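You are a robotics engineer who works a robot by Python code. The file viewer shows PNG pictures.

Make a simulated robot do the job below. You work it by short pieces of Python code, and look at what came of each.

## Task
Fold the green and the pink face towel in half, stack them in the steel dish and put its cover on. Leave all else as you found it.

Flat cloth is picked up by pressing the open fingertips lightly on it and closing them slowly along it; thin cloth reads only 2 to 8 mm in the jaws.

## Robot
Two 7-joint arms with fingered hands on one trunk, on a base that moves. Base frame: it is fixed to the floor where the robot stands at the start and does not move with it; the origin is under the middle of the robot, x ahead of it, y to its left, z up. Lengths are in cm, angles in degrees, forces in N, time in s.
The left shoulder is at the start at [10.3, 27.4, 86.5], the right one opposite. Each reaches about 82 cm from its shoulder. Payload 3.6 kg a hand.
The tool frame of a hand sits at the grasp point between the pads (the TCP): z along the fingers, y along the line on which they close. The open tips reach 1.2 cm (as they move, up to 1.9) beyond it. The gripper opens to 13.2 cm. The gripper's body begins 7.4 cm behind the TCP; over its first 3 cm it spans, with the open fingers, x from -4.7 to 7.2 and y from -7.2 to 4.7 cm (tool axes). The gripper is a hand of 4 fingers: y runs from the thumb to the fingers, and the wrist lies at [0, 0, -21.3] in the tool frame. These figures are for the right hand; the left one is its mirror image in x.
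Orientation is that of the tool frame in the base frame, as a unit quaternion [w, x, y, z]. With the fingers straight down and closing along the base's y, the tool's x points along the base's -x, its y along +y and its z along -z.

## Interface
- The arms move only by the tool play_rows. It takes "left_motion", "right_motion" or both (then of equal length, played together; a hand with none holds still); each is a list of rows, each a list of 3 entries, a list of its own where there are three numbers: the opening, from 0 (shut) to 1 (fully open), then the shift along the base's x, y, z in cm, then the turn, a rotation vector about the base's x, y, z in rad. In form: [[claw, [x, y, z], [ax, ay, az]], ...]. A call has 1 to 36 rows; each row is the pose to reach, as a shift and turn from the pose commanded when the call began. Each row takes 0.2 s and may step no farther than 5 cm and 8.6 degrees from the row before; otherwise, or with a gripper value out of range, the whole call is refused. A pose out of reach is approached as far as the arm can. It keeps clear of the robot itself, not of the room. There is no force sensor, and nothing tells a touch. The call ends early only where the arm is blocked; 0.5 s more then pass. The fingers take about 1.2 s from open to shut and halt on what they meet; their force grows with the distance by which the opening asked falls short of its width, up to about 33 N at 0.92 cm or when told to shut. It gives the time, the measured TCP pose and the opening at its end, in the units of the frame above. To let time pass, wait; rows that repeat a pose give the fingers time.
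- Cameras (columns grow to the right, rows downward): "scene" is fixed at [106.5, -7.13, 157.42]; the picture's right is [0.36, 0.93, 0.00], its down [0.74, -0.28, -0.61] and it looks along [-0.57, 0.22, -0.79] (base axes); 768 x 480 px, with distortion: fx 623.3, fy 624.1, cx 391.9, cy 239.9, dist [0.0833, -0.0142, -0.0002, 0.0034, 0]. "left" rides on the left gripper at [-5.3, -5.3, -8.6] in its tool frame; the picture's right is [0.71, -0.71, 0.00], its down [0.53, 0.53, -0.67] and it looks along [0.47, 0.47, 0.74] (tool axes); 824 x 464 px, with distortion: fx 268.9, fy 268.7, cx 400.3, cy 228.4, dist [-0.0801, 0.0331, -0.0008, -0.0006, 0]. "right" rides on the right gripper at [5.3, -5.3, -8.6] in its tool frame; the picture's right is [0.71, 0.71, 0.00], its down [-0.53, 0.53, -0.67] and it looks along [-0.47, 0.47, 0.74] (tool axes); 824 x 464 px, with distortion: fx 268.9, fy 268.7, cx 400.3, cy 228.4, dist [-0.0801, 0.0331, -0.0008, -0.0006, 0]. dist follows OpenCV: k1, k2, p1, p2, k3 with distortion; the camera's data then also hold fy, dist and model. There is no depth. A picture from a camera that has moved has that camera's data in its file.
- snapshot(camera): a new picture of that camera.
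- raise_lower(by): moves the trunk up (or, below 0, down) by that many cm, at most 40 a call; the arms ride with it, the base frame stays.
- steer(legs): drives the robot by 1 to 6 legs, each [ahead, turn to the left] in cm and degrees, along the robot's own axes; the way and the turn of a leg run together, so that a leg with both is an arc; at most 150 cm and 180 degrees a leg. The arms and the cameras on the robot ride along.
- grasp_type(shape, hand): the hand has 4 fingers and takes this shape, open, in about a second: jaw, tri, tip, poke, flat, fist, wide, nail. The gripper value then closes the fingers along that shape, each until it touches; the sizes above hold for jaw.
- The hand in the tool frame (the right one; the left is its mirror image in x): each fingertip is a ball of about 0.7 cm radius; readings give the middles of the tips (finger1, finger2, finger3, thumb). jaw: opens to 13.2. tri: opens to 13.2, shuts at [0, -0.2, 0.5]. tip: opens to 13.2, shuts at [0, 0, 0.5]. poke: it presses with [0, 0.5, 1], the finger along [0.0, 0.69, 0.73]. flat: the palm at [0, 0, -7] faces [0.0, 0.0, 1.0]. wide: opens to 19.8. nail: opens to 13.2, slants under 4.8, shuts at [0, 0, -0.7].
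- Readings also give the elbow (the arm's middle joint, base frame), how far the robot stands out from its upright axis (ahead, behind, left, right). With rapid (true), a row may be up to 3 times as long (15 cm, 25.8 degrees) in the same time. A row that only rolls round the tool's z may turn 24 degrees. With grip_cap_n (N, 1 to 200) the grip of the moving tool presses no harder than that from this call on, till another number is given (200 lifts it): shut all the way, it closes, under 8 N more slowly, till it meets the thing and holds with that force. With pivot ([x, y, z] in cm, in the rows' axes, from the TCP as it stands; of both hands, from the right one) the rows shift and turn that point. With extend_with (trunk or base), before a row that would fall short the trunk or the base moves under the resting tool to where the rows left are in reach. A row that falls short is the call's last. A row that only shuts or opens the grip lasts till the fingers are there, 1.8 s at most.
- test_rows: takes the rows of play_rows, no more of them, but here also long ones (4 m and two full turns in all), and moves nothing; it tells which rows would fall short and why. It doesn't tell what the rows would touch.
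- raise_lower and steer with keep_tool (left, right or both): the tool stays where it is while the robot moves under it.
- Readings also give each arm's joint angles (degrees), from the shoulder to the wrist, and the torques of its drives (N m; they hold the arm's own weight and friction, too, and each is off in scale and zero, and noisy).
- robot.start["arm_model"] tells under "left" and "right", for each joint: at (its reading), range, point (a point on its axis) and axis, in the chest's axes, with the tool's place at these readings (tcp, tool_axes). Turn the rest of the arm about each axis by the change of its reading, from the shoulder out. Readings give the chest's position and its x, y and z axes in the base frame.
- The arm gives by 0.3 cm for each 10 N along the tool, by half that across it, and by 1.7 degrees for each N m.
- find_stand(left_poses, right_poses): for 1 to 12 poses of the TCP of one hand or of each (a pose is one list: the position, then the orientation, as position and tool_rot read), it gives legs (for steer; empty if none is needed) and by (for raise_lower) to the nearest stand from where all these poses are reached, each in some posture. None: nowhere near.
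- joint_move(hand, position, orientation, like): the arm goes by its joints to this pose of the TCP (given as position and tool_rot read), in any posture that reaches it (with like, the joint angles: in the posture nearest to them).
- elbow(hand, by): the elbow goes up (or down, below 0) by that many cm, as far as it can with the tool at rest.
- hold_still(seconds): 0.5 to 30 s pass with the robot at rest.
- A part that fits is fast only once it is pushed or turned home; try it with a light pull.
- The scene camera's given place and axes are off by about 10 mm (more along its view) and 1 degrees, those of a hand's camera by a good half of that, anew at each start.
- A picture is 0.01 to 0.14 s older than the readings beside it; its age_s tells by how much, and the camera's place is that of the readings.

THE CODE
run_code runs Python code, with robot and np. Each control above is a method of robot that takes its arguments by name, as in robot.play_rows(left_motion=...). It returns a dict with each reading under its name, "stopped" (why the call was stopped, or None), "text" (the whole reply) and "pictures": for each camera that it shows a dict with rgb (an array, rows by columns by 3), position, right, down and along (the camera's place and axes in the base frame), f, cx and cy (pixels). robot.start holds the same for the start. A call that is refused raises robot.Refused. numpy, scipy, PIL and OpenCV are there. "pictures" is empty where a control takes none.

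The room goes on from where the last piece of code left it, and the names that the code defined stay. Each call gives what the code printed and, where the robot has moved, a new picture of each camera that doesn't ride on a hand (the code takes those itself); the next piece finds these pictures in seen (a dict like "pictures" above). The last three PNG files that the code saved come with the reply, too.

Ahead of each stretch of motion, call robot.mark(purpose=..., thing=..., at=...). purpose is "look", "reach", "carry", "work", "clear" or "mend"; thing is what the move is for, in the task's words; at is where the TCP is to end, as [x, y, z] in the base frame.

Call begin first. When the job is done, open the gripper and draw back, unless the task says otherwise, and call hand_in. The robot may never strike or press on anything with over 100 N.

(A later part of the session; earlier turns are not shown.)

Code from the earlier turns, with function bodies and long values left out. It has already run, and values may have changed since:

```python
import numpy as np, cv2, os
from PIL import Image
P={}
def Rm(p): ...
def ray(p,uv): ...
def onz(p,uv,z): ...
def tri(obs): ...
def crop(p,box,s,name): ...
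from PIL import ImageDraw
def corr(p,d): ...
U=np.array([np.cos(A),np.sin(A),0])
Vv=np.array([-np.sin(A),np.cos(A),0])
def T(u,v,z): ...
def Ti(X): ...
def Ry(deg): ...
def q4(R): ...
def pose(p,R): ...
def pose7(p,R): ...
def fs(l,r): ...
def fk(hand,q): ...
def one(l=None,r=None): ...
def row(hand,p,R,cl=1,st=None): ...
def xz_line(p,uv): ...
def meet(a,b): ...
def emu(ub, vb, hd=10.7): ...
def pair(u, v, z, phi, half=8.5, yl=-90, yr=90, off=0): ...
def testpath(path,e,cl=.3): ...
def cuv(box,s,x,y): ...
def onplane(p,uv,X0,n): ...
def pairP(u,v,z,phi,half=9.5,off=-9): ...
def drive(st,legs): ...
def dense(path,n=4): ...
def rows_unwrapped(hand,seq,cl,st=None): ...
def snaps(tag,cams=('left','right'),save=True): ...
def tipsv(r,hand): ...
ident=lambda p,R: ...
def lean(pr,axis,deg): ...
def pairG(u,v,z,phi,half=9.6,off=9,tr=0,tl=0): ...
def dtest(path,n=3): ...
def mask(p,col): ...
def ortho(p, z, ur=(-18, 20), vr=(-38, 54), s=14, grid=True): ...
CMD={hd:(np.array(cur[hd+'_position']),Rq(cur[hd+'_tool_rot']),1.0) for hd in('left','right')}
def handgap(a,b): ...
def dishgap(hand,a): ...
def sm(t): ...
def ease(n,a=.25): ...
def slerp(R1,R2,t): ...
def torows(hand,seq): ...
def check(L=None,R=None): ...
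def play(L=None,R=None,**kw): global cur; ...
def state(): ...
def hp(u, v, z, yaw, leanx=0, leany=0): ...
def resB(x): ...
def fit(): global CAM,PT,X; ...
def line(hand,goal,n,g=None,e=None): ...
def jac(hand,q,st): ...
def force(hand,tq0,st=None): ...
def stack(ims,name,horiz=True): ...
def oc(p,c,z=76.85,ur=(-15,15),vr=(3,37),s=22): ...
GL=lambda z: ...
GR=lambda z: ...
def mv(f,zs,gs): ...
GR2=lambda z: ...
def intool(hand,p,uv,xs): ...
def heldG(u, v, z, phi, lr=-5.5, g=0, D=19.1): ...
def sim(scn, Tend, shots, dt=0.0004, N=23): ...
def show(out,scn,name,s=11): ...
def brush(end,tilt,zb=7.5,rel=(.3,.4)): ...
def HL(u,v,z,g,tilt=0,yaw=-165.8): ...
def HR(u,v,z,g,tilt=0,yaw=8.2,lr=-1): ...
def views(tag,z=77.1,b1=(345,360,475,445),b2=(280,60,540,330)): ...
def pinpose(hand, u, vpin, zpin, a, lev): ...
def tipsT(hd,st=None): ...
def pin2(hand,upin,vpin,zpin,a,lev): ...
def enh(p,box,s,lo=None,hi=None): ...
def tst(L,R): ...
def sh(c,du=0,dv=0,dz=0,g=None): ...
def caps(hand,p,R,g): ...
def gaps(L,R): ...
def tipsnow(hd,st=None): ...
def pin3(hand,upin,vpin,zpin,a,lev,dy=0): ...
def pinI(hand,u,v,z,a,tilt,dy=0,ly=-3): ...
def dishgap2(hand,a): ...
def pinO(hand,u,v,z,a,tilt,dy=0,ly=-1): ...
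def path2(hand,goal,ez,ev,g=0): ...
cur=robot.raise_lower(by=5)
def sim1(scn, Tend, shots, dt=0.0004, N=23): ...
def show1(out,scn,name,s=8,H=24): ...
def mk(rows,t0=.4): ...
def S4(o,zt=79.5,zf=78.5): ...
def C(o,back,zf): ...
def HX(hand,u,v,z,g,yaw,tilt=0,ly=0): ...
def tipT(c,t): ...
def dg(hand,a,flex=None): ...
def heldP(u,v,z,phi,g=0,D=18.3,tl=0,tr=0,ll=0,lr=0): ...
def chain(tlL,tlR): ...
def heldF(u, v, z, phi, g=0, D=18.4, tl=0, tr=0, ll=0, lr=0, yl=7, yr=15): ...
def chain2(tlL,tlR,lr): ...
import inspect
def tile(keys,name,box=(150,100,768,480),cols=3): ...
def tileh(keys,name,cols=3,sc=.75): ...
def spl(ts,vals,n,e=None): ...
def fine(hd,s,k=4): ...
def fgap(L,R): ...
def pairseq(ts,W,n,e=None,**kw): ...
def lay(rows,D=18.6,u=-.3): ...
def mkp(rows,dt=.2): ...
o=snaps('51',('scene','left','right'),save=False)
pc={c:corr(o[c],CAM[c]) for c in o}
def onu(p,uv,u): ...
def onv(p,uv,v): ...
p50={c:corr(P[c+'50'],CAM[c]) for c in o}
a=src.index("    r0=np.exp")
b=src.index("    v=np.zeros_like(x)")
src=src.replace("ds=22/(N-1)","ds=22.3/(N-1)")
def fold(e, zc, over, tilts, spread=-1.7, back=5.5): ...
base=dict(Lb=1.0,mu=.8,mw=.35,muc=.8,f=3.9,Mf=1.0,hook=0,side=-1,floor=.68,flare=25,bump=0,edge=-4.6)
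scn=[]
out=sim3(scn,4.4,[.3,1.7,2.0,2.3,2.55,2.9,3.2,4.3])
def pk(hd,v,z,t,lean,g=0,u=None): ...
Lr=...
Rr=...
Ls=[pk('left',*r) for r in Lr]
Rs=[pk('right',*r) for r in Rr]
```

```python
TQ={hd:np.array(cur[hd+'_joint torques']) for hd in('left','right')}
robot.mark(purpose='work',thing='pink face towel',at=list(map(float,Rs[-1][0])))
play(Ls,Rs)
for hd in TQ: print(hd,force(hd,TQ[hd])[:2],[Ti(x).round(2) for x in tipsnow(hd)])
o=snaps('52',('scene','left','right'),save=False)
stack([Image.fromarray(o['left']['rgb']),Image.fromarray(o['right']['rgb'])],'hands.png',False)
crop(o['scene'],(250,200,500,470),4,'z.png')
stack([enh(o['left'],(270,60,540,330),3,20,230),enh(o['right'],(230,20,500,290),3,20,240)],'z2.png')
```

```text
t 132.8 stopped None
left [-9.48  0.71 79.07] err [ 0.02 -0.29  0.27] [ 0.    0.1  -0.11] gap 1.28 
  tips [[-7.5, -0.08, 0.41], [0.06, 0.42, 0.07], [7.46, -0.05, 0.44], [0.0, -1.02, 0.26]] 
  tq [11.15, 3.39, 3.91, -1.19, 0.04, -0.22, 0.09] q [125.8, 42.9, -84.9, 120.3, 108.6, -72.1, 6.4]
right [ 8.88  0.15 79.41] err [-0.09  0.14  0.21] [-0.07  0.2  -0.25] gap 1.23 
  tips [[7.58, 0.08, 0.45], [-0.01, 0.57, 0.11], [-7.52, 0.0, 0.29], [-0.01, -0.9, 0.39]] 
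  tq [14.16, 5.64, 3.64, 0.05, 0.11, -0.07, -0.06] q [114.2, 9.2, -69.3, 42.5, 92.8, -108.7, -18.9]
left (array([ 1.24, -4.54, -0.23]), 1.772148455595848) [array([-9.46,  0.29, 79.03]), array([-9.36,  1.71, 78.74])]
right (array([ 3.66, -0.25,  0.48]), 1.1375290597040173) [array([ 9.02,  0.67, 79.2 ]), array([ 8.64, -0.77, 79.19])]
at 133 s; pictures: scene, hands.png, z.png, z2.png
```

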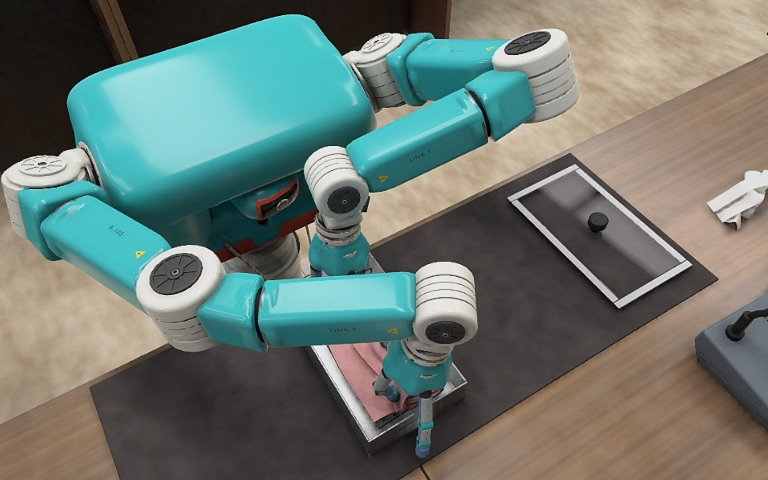

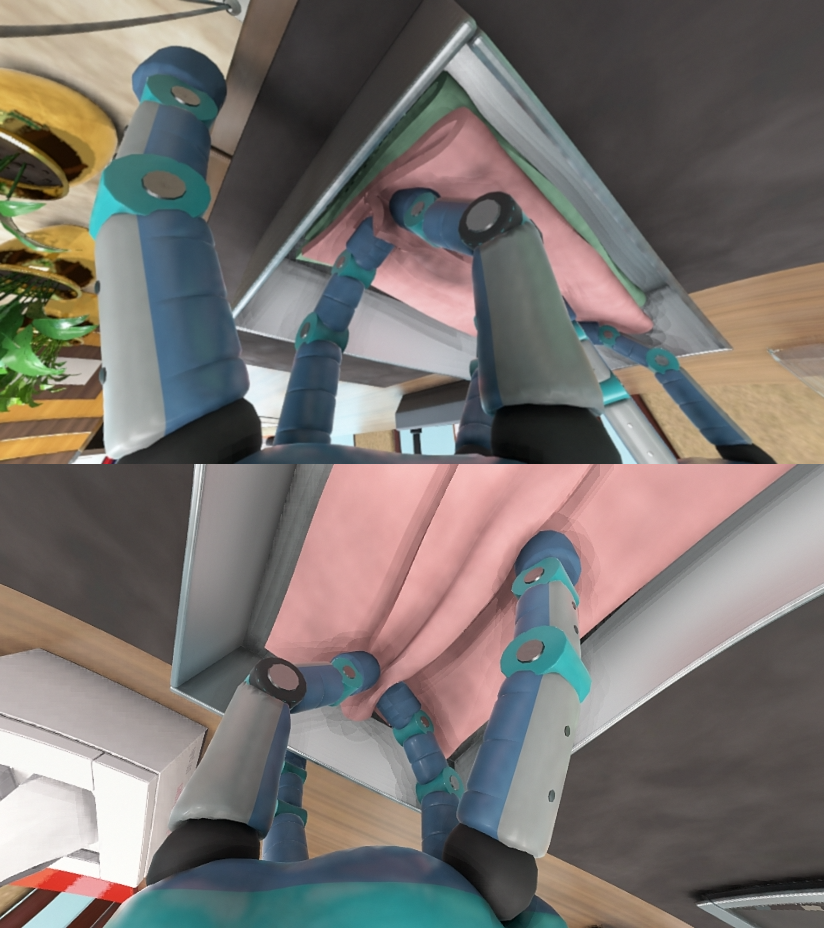

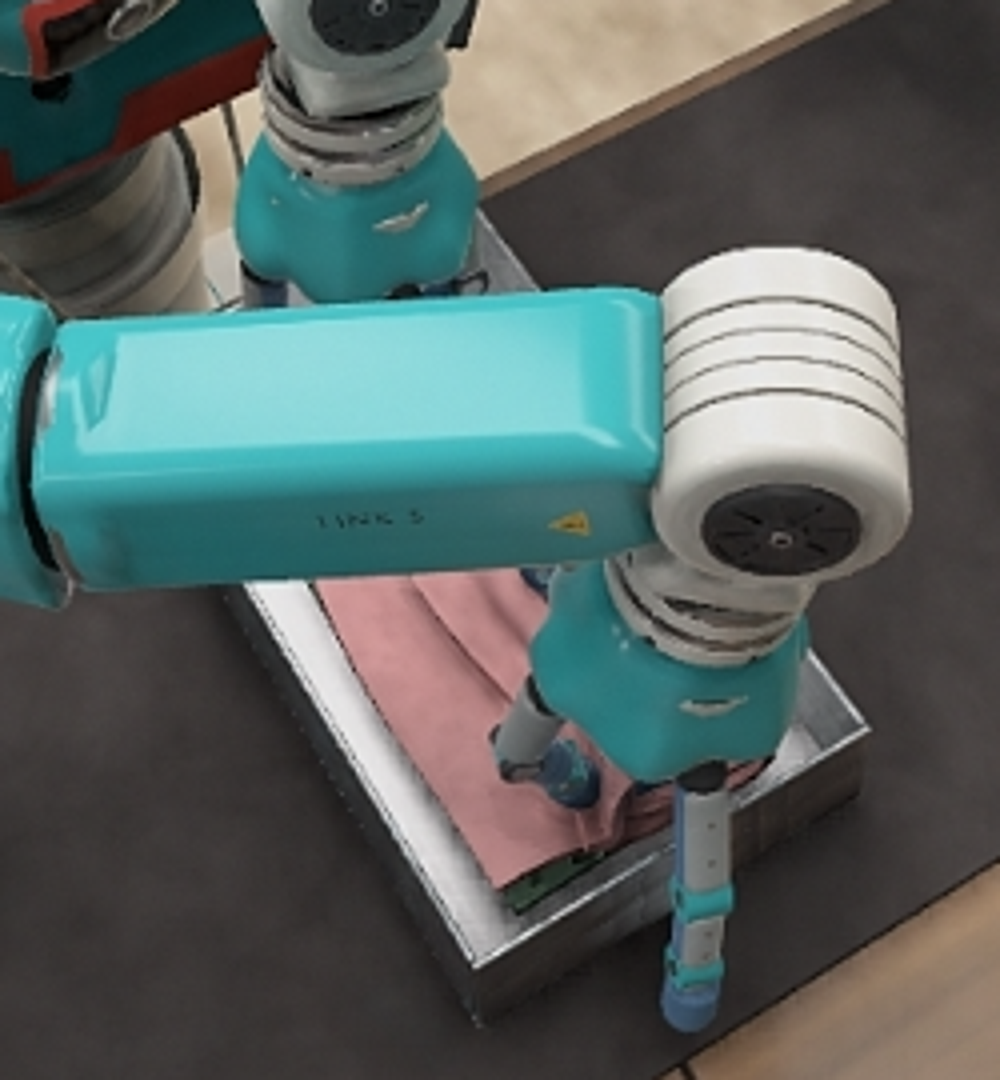

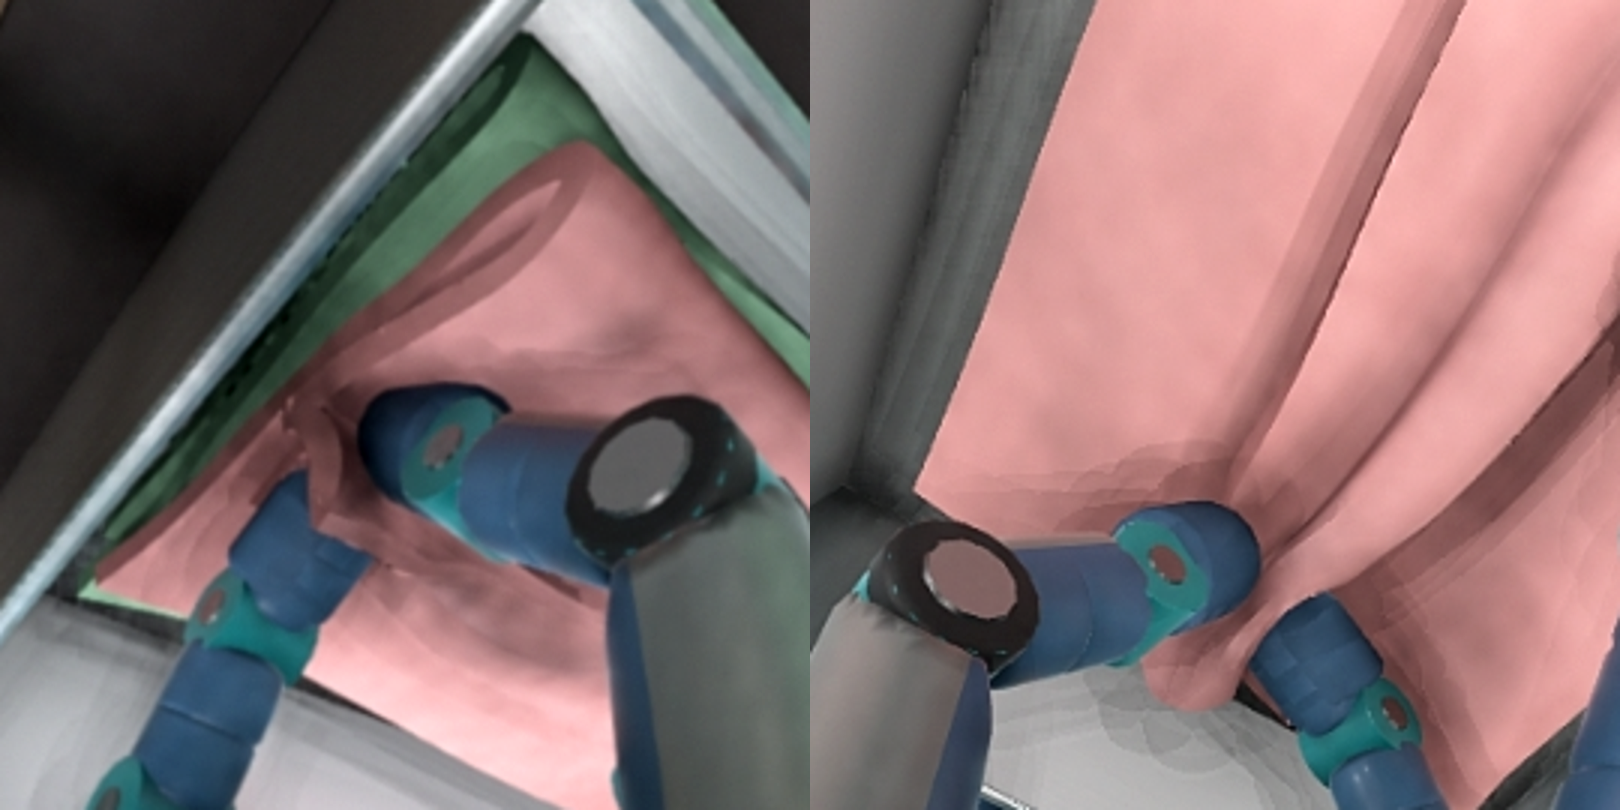

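```python
stack([oc(o[c],c,78.3,(-15,15),(-10,10),28) for c in('scene','left','right')],'top.png')
stack([enh(o['left'],(330,150,440,280),8,30,200)],'z2.png')
pc={c:corr(o[c],CAM[c]) for c in o}
print('L near lower corner',onu(pc['left'],cuv((270,60),3,97,580),-11.3),'crease',onu(pc['left'],cuv((270,60),3,585,143),-11.3),'spike',onu(pc['left'],cuv((270,60),3,285,425),-11.2),onu(pc['left'],cuv((270,60),3,285,425),-10.8),'top',onu(pc['left'],cuv((270,60),3,312,528),-11))
```

```text
L near lower corner [-11.3   -3.9   78.24] crease [-11.3    6.44  79.8 ] spike [-11.2    1.78  79.2 ] [-10.8    1.07  78.31] top [-11.     2.22  81.  ]
at 133 s; pictures: top.png, z2.png
```

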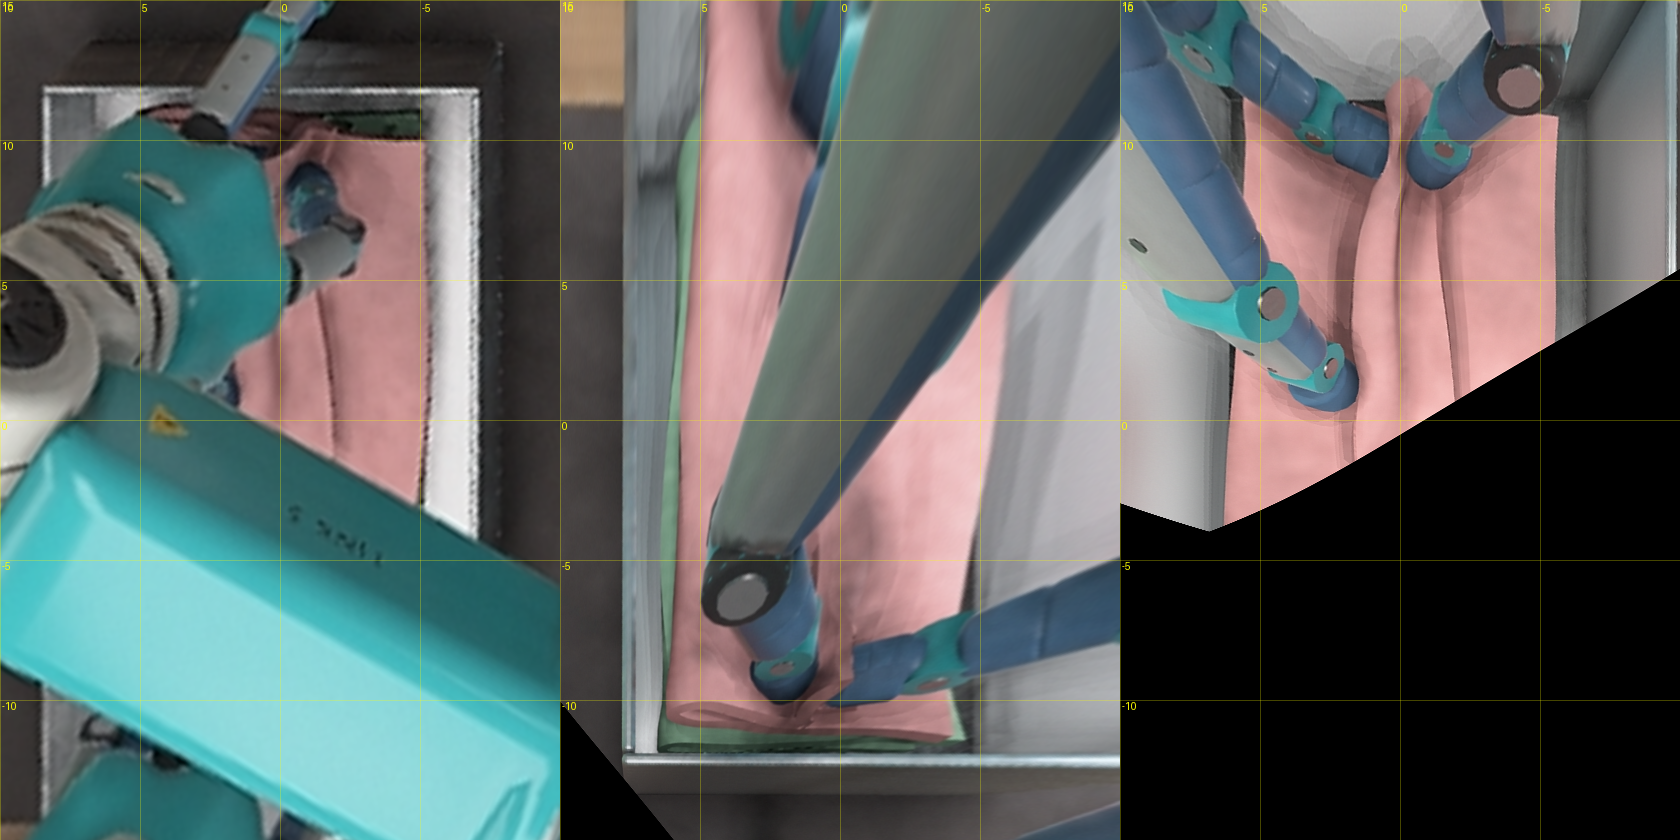

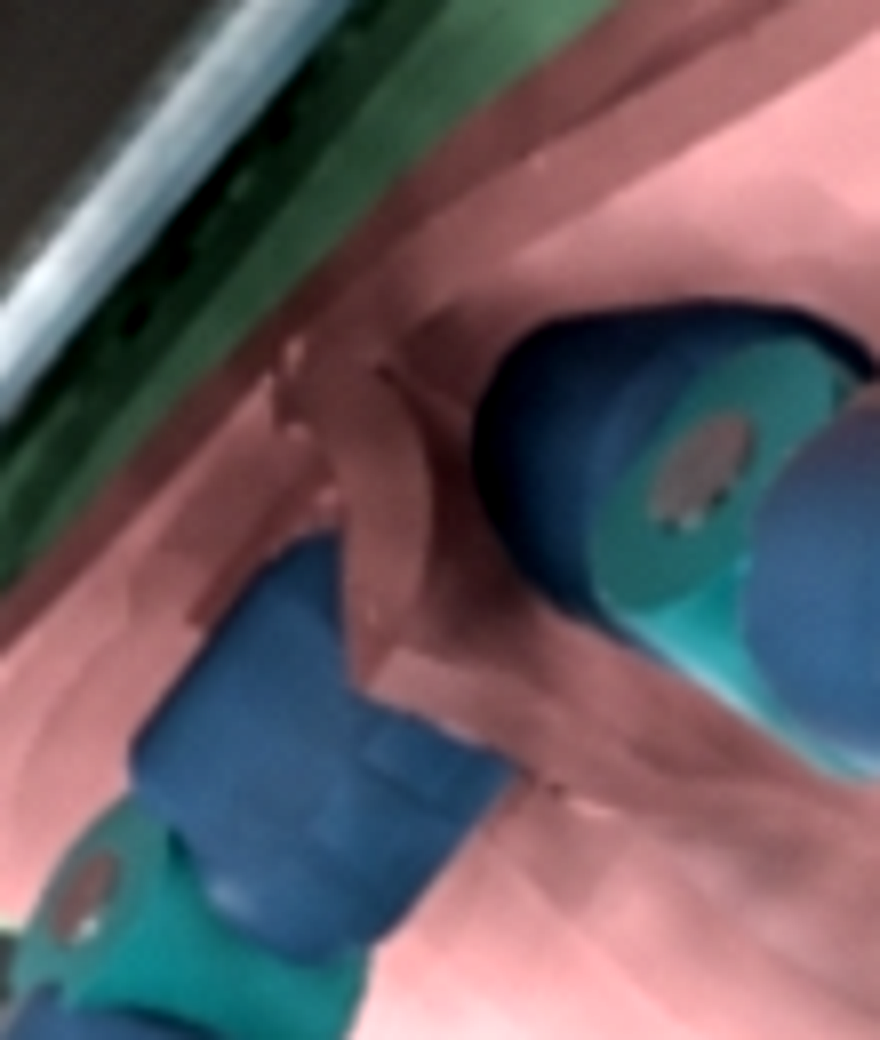

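```python
def spread(hd,vi,zi,g,t,lean,dy,ui):
    # pose from the inner tip's place
    a=.7+6.6*g;yaw=(-185.8 if hd=='left' else -13.8)+dy
    R_=HX(hd,0,0,0,g,yaw,t,lean)[1];tip=[0,-a,.48] if hd=='left' else [0,a,.52]
    return (T(ui,vi,zi)-R_.apply(tip),R_,g)
Ls=[spread('left',2.0,78.46,.07,-1,4,-.5,-9.35),spread('left',2.0,78.44,.14,0,4,-1.5,-9.3),spread('left',2.0,78.44,.21,0,4,-2.5,-9.25),spread('left',2.0,78.46,.28,0,4,-3.5,-9.2)]
Rs=[spread('right',.55,78.8,.08,-7,5,0,9.15),spread('right',.55,78.8,.16,-8.5,5,-.5,9.3),spread('right',.55,78.82,.245,-9,5,-1,9.45),spread('right',.55,78.85,.325,-8.5,5,-1.5,9.6)]
for S,g0 in((Ls,.28),(Rs,.325)):
    b=S[-1];S+=[sh(b,dv=-.1,dz=.9,g=g0+.05),sh(b,dv=-.1,dz=2.8,g=g0+.1),sh(b,dv=-.1,dz=4.8,g=g0+.1),sh(b,dv=-.1,dz=5.8,g=g0+.1)]
check(Ls,Rs);fgap(Ls,Rs)
for hd,S in(('left',Ls),('right',Rs)):
    print(hd,Ti(CMD[hd][0]))
    for c in S[:5]:
        a=.7+6.6*c[2];print(Ti(c[0]).round(2),tipT(c,[0,a,.52]),tipT(c,[0,-a,.48]),tipT(c,[9.6,0,-.9]))
```

```text
left step 2.0 3.0 dish gap [1.5 1.6 1.4 1.3 1.4 1.7 2.4 3. ]
right step 2.0 4.0 dish gap [1.8 1.7 1.6 0.9 0.9 1.2 2.8 3.5]
hand gap [0.1 0.4 0.6 0.8 0.8 0.8 0.8 0.8]
every row is in reach
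fine hand gap [0.1 0.2 0.5 0.6 0.8 0.8 0.8 0.8]
left [-9.45  1.   78.8 ]
[-9.51  0.86 78.96] [-9.6  -0.31 78.46] [-9.35  2.   78.46] [-0.05 -0.16 80.54]
[-9.54  0.39 78.92] [-9.71 -1.22 78.4 ] [-9.3   2.   78.44] [-0.1  -0.82 80.49]
[-9.58 -0.06 78.92] [-9.85 -2.13 78.4 ] [-9.25  2.   78.44] [-0.17 -1.43 80.49]
[-9.64 -0.51 78.94] [-10.02  -3.03  78.42] [-9.2   2.   78.46] [-0.26 -2.05 80.51]
[-9.64 -0.61 79.84] [-10.07  -3.46  79.32] [-9.15  2.23 79.36] [-0.26 -2.15 81.41]
right [ 8.95 -0.   79.2 ]
[ 8.9  -0.58 79.46] [ 9.15  0.55 78.8 ] [ 8.57 -1.81 79.13] [-0.31  1.88 80.91]
[ 8.91 -1.07 79.57] [ 9.3   0.55 78.8 ] [ 8.44 -2.81 79.34] [-0.28  1.51 80.93]
[ 8.9  -1.59 79.68] [ 9.45  0.55 78.82] [ 8.27 -3.87 79.56] [-0.27  1.07 81.02]
[ 8.89 -2.1  79.77] [ 9.6   0.55 78.85] [ 8.1  -4.87 79.7 ] [-0.26  0.63 81.11]
[ 8.89 -2.2  80.67] [ 9.69  0.76 79.7 ] [ 8.01 -5.29 80.65] [-0.26  0.53 82.01]
at 133 s; pictures: scene
```

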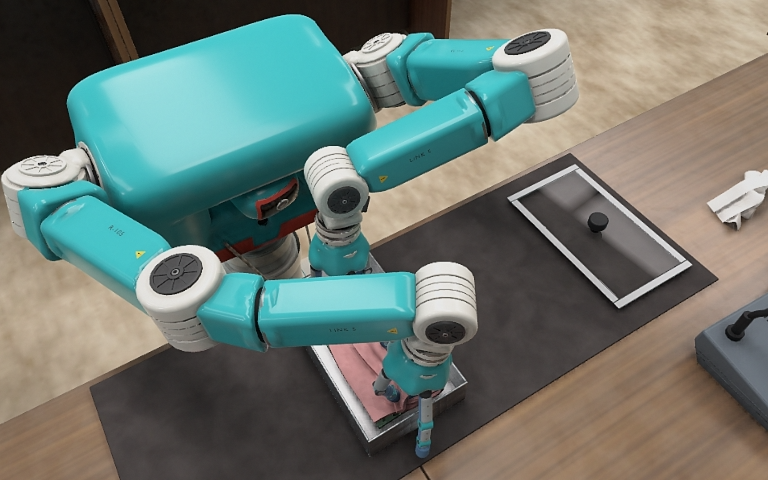

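```python
Ls=[spread('left',2.0,78.44,.07,-1,4,-1.5,-9.35),spread('left',2.0,78.42,.14,0,4,-2.2,-9.3),spread('left',2.0,78.42,.21,0,4,-2.8,-9.25),spread('left',2.0,78.44,.28,0,4,-3.5,-9.2)]
Rs=[spread('right',.55,78.8,.08,-6,5,-.5,9.15),spread('right',.55,78.8,.16,-7,5,-.8,9.3),spread('right',.55,78.82,.245,-7,5,-1,9.45),spread('right',.55,78.85,.325,-6.5,5,-1.5,9.6)]
for S,g0 in((Ls,.28),(Rs,.325)):
    b=S[-1];S+=[sh(b,dv=-.1,dz=1.1,g=g0+.05),sh(b,dv=-.1,dz=3,g=g0+.1),sh(b,dv=-.1,dz=4.9,g=g0+.1),sh(b,dv=-.1,dz=5.8,g=g0+.1)]
check(Ls,Rs)
play(Ls,Rs)
o=snaps('53',('scene','left','right'),save=False)
stack([Image.fromarray(o['left']['rgb']),Image.fromarray(o['right']['rgb'])],'hands.png',False)
crop(o['scene'],(250,200,500,470),4,'z.png')
stack([oc(o[c],c,78.3,(-15,15),(-10,10),28) for c in('scene','left','right')],'top.png')
```

```text
left step 1.9 3.4 dish gap [1.5 1.5 1.4 1.3 1.4 1.7 2.4 3. ]
right step 1.9 5.0 dish gap [1.8 1.7 1.5 0.7 0.8 1.2 2.7 3.5]
hand gap [0.3 0.5 0.6 0.7 0.7 0.7 0.7 0.7]
every row is in reach
t 134.9 stopped None
left [-9.74 -0.65 84.86] err [-0.09 -0.06  0.14] [-0.16  0.21 -0.14] gap 5.01 
  tips [[-9.55, 0.03, -0.98], [0.0, 3.25, 0.53], [9.41, 0.07, -0.7], [-0.11, -3.23, 0.51]] 
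  tq [11.58, 3.12, 4.91, -2.31, -0.05, -0.02, 0.07] q [132.3, 40.0, -80.4, 111.5, 117.9, -81.4, -0.7]
right [ 8.88 -2.15 85.74] err [-0.03  0.08  0.26] [ 0.05  0.12 -0.3 ] gap 5.5 
  tips [[9.6, -0.03, -0.94], [0.01, 3.48, 0.54], [-9.58, -0.02, -1.0], [-0.03, -3.53, 0.46]] 
  tq [14.73, 5.29, 3.84, -0.51, 0.09, -0.21, 0.0] q [119.7, 18.0, -70.3, 48.2, 101.8, -109.3, -17.0]
at 135 s; pictures: scene, hands.png, z.png, top.png
```

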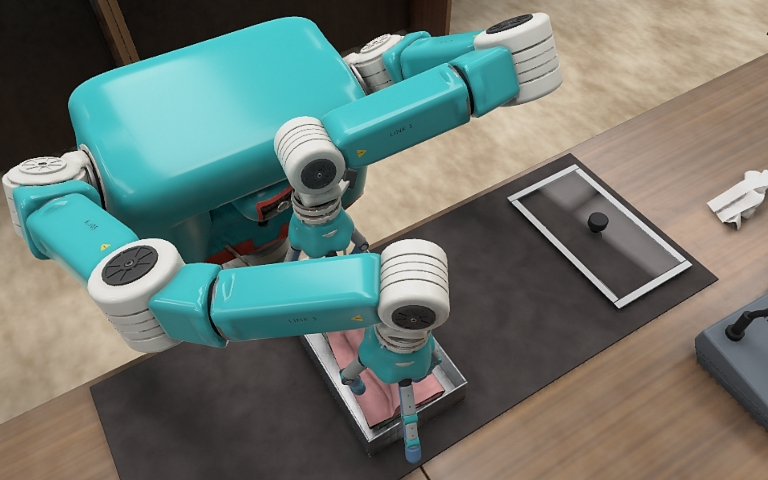

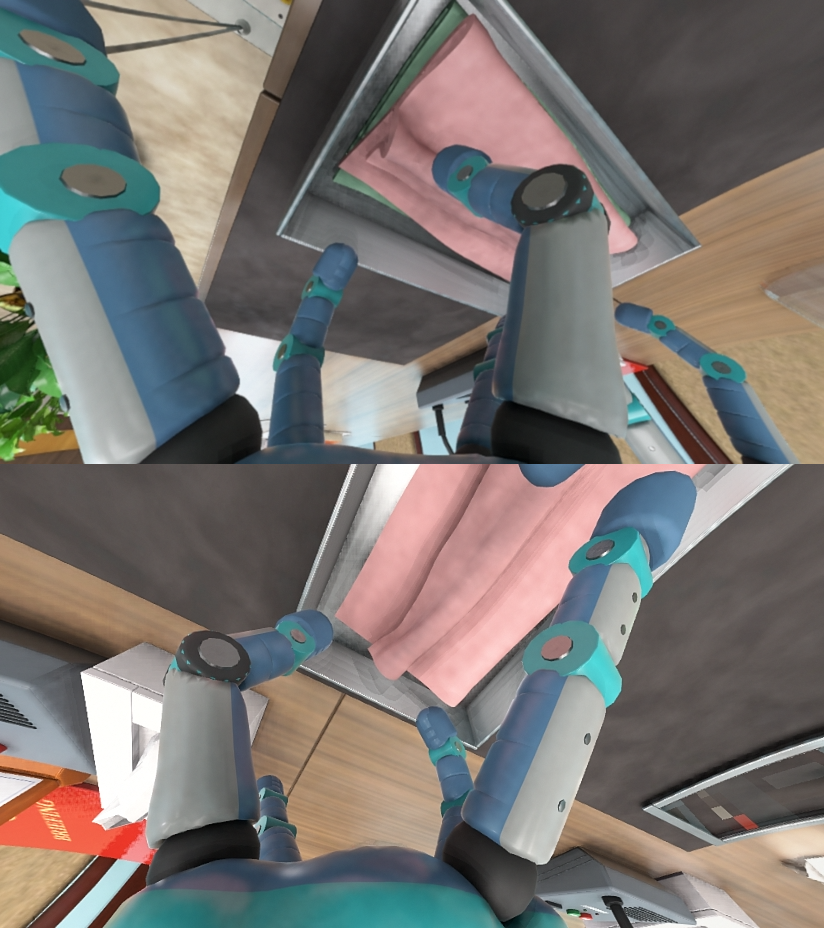

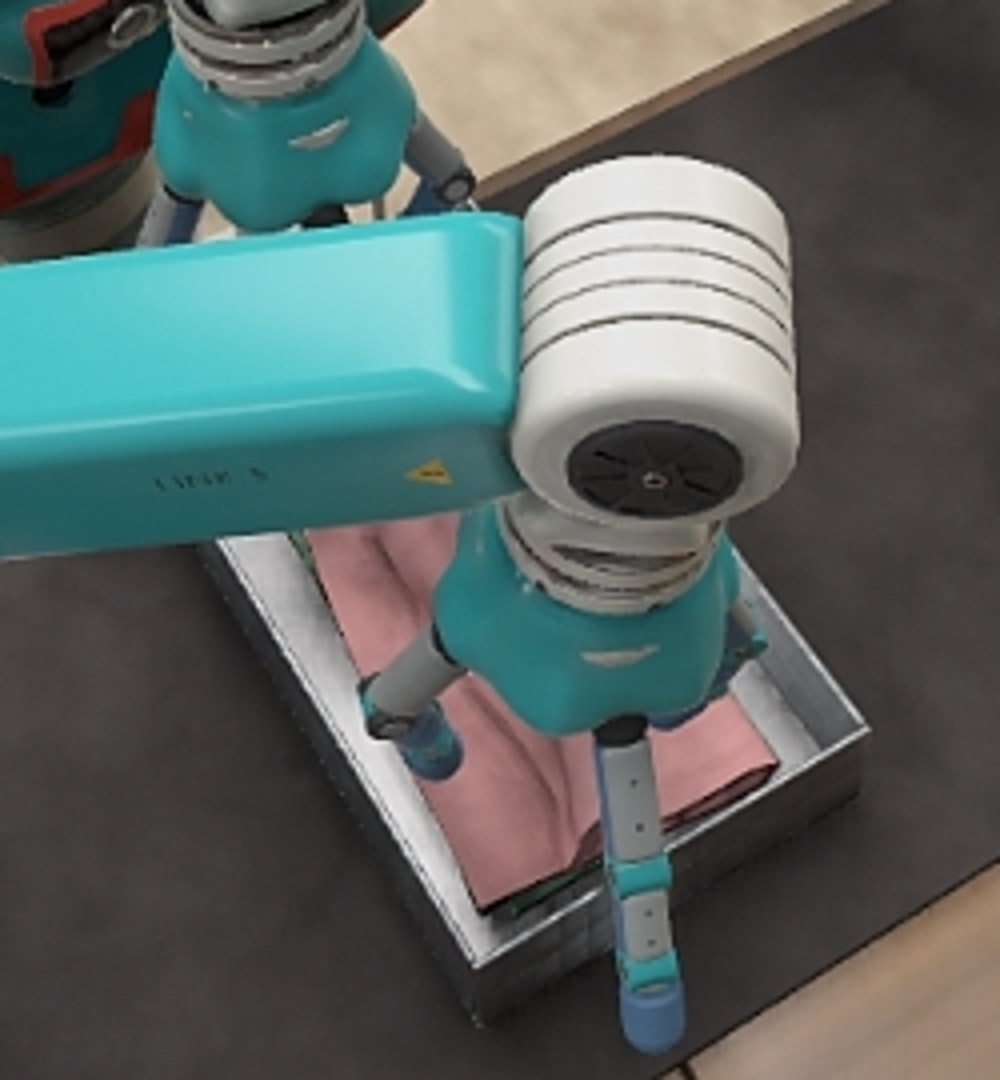

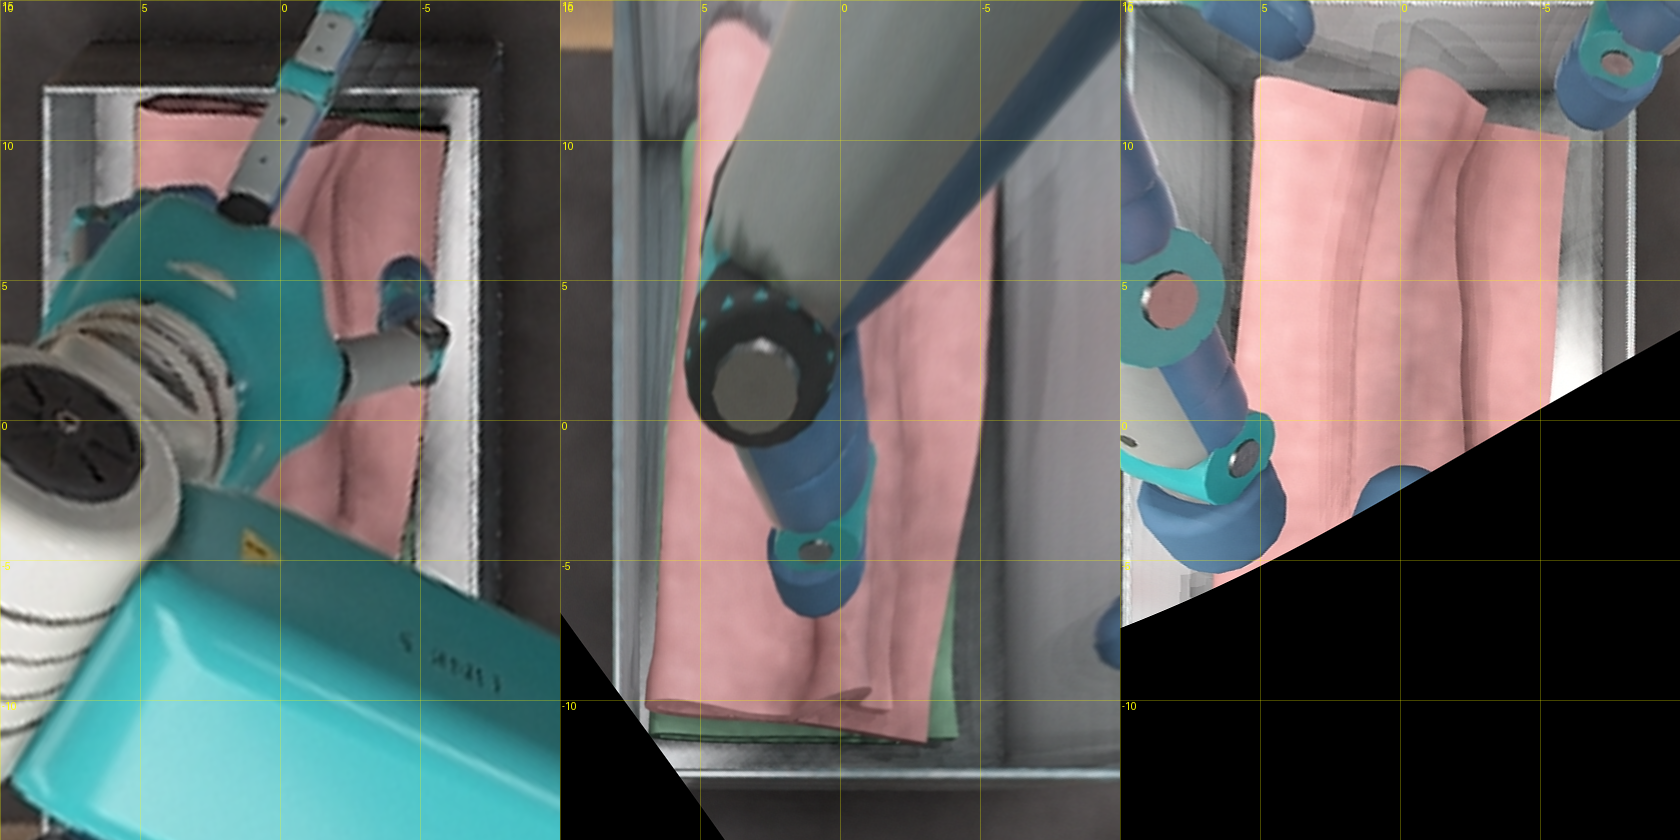

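```python
pc={c:corr(o[c],CAM[c]) for c in o}
stack([enh(o['left'],(320,80,460,220),6,50,200),enh(o['right'],(325,120,465,260),6,90,245)],'z.png')
stack([enh(o['scene'],(355,370,455,440),14,30,220)],'z2.png')
stack([enh(o['right'],(300,0,640,260),4,110,250)],'z3.png')
```

```text
at 135 s; pictures: z.png, z2.png, z3.png
```

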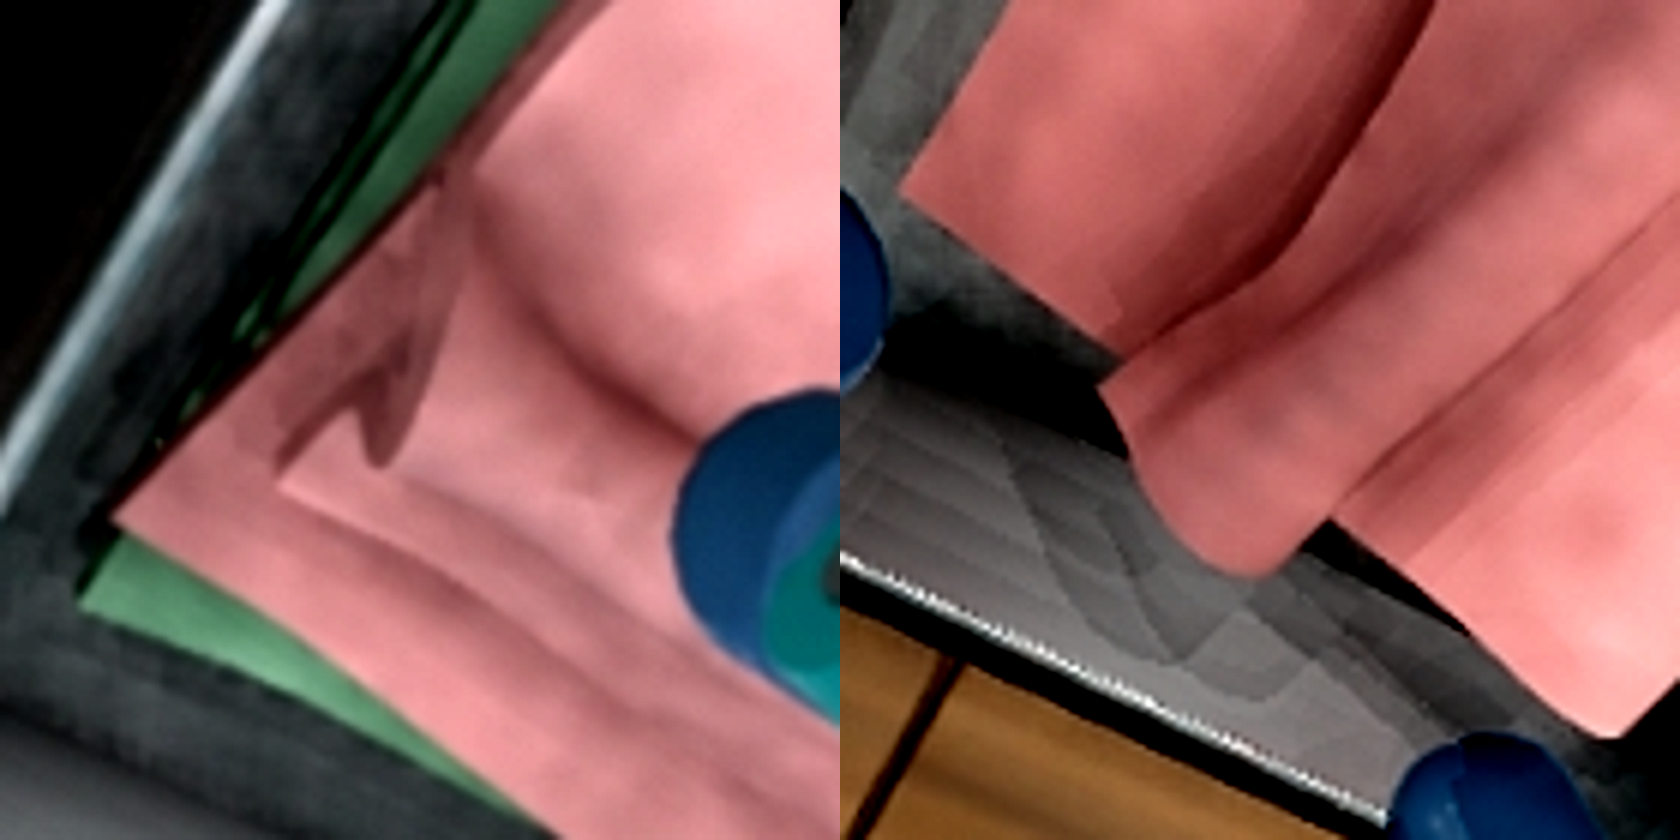

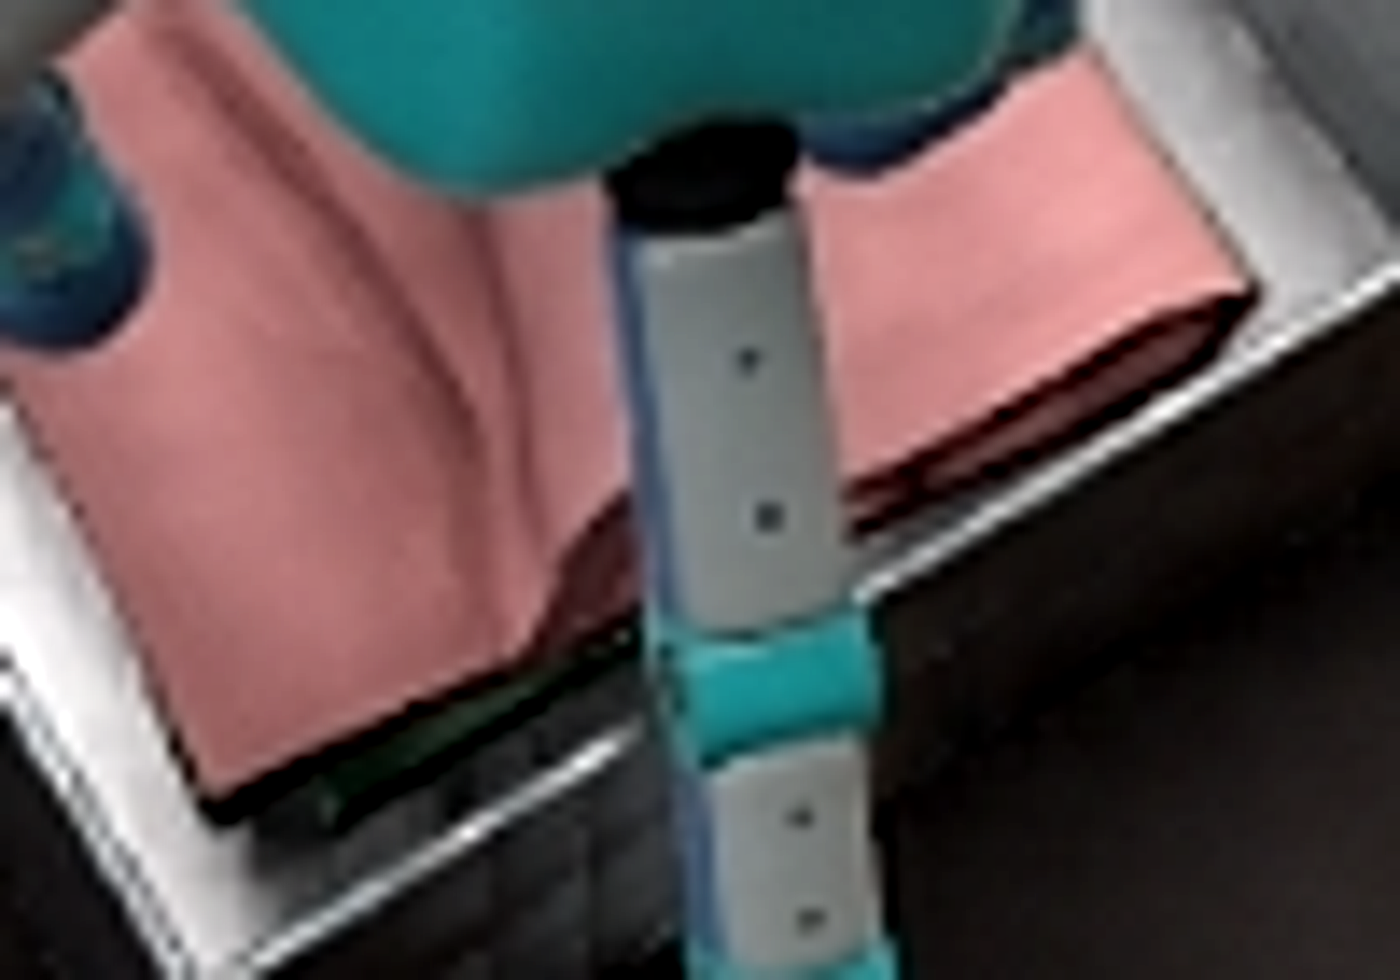

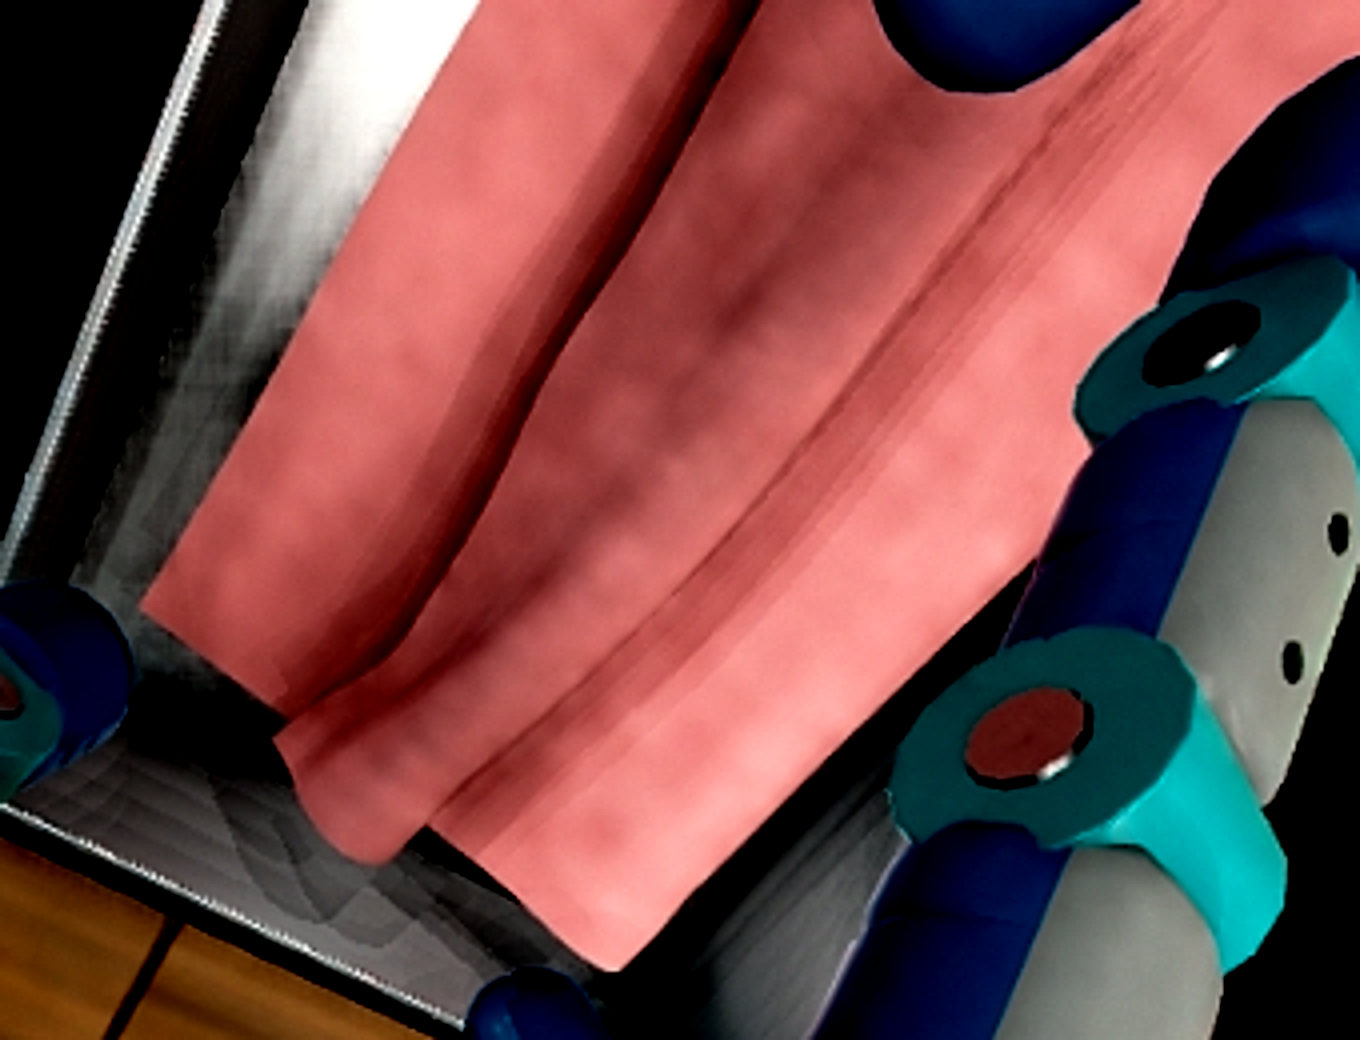

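```python
Lp={'low corner':(112,518),'green corner':(80,603),'flap corner top':(280,487),'flap corner bot':(276,465),'foot':(350,400),'apex':(385,465),'up':(440,330),'inner foot':(478,170)}
for k,q in Lp.items(): print('L',k,[onu(pc['left'],cuv((320,80),6,*q),u).round(2) for u in(-11.1,-11.5)])
Rp={'low corner':(62,190),'flap corner':(258,388),'foot':(290,455),'mid':(330,530),'apex':(405,577),'inner':(490,520),'crease':(775,737)}
for k,q in Rp.items(): print('R',k,[onu(pc['right'],cuv((325,120),6,*q),u).round(2) for u in(10.5,10.9)])
for nm,qs,qr in(('low',(210,797),(62,190)),('flap',(505,655),(258,388)),('crease',(1252,285),(775,737)),('apex',(620,490),(380,570))):
    X,e=tri([(pc['scene'],cuv((355,370),14,*qs)),(pc['right'],cuv((325,120),6,*qr))]);print(nm,Ti(X),np.round(e,2))
# flap edge along the span, from two cameras
for q in((400,640),(470,530),(560,350),(640,215),(755,5)):
    print([Ti(onz(pc['right'],cuv((300,0),4,*q),z)).round(2) for z in(78.5,79.2,79.9)])
for q in((480,430),(400,300),(300,180),(170,40)): print('scene',[Ti(onz(pc['scene'],cuv((355,370),14,*q),z)).round(2) for z in(78.5,79.2,79.9)])
```

```text
L low corner [array([-11.1 ,  -4.29,  76.29]), array([-11.5 ,  -3.01,  78.38])]
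L green corner [array([-11.1 ,  -4.82,  77.35]), array([-11.5 ,  -3.47,  79.29])]
L flap corner top [array([-11.1 ,  -0.24,  81.3 ]), array([-11.5 ,   0.53,  82.74])]
L flap corner bot [array([-11.1 ,  -0.33,  80.83]), array([-11.5 ,   0.44,  82.33])]
L foot [array([-11.1 ,   0.78,  81.48]), array([-11.5 ,   1.41,  82.9 ])]
L apex [array([-11.1 ,   1.21,  83.05]), array([-11.5 ,   1.79,  84.27])]
L up [array([-11.1 ,   1.9 ,  82.27]), array([-11.5 ,   2.39,  83.58])]
L inner foot [array([-11.1 ,   2.49,  80.69]), array([-11.5 ,   2.9 ,  82.21])]
R low corner [array([10.5 , -6.08, 77.32]), array([10.9 , -6.15, 76.41])]
R flap corner [array([10.5 , -3.19, 79.55]), array([10.9 , -3.12, 78.75])]
R foot [array([10.5 , -2.66, 80.58]), array([10.9 , -2.56, 79.84])]
R mid [array([10.5 , -2.07, 81.61]), array([10.9 , -1.94, 80.91])]
R apex [array([10.5 , -1.21, 81.78]), array([10.9 , -1.03, 81.09])]
R inner [array([10.5 , -0.26, 79.8 ]), array([10.9 , -0.04, 79.02])]
R crease [array([10.5 ,  3.43, 81.28]), array([10.9 ,  3.84, 80.57])]
low [10.16 -5.95 78.16] [0.07 0.07]
flap [10.78 -3.09 79.02] [0.05 0.05]
crease [11.6   4.68 79.32] [0.12 0.12]
apex [10.81 -1.59 81.28] [0.24 0.24]
[array([ 8.35, -2.06, 78.5 ]), array([ 8.11, -2.16, 79.2 ]), array([ 7.87, -2.27, 79.9 ])]
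[array([ 6.25, -2.01, 78.5 ]), array([ 6.09, -2.12, 79.2 ]), array([ 5.94, -2.22, 79.9 ])]
[array([ 3.43, -2.24, 78.5 ]), array([ 3.39, -2.34, 79.2 ]), array([ 3.35, -2.44, 79.9 ])]
[array([ 1.5 , -2.25, 78.5 ]), array([ 1.54, -2.35, 79.2 ]), array([ 1.58, -2.45, 79.9 ])]
[array([-1.02, -2.36, 78.5 ]), array([-0.88, -2.45, 79.2 ]), array([-0.73, -2.55, 79.9 ])]
scene [array([ 8.62, -1.97, 78.5 ]), array([ 8.88, -2.13, 79.2 ]), array([ 9.15, -2.29, 79.9 ])]
scene [array([ 7.11, -1.93, 78.5 ]), array([ 7.39, -2.09, 79.2 ]), array([ 7.67, -2.25, 79.9 ])]
scene [array([ 5.55, -2.11, 78.5 ]), array([ 5.84, -2.27, 79.2 ]), array([ 6.14, -2.43, 79.9 ])]
scene [array([ 3.63, -2.43, 78.5 ]), array([ 3.94, -2.59, 79.2 ]), array([ 4.25, -2.74, 79.9 ])]
at 135 s; pictures: none, as the robot has not moved
```

```python
def tileb(keys,name,box,cols=4,sc=1.2):
    ims=[]
    for k in keys:
        p=P[k];c='right' if k.startswith('right') else 'left';sx=1 if c=='right' else -1
        Rt=np.array([[.707,.707,0],[-.527,.527,-.667],[-.471,.471,.745]]).T if c=='right' else np.array([[.707,-.707,0],[.527,.527,-.667],[.471,.471,.745]]).T
        Rw_=Rm(p)@np.linalg.inv(Rt);tcp=np.array(p['position'])-Rw_@np.array([sx*5.3,-5.3,-8.6])
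        im=Image.fromarray(p['rgb']).crop(box);im=im.resize((int(im.width*sc),int(im.height*sc)),Image.BICUBIC);ImageDraw.Draw(im).text((5,5),f"{k} {Ti(tcp).round(1)} t{np.degrees(np.arcsin(Rw_[:,2]@Vv)):.0f}",fill='yellow');ims.append(im)
    w,h_=ims[0].size;S=Image.new('RGB',(w*cols,h_*((len(ims)+cols-1)//cols)))
    for i,im in enumerate(ims): S.paste(im,((i%cols)*w,(i//cols)*h_))
    S.save(name)
ids=[22,23,24,25,26,27,28,29,30,31,32,34,35,36,42,43]
tileb(['right%d'%i for i in ids],'t1.png',(200,60,580,360));tileb(['left%d'%i for i in ids],'t2.png',(220,0,600,300))
```

```text
at 135 s; pictures: t1.png, t2.png
```

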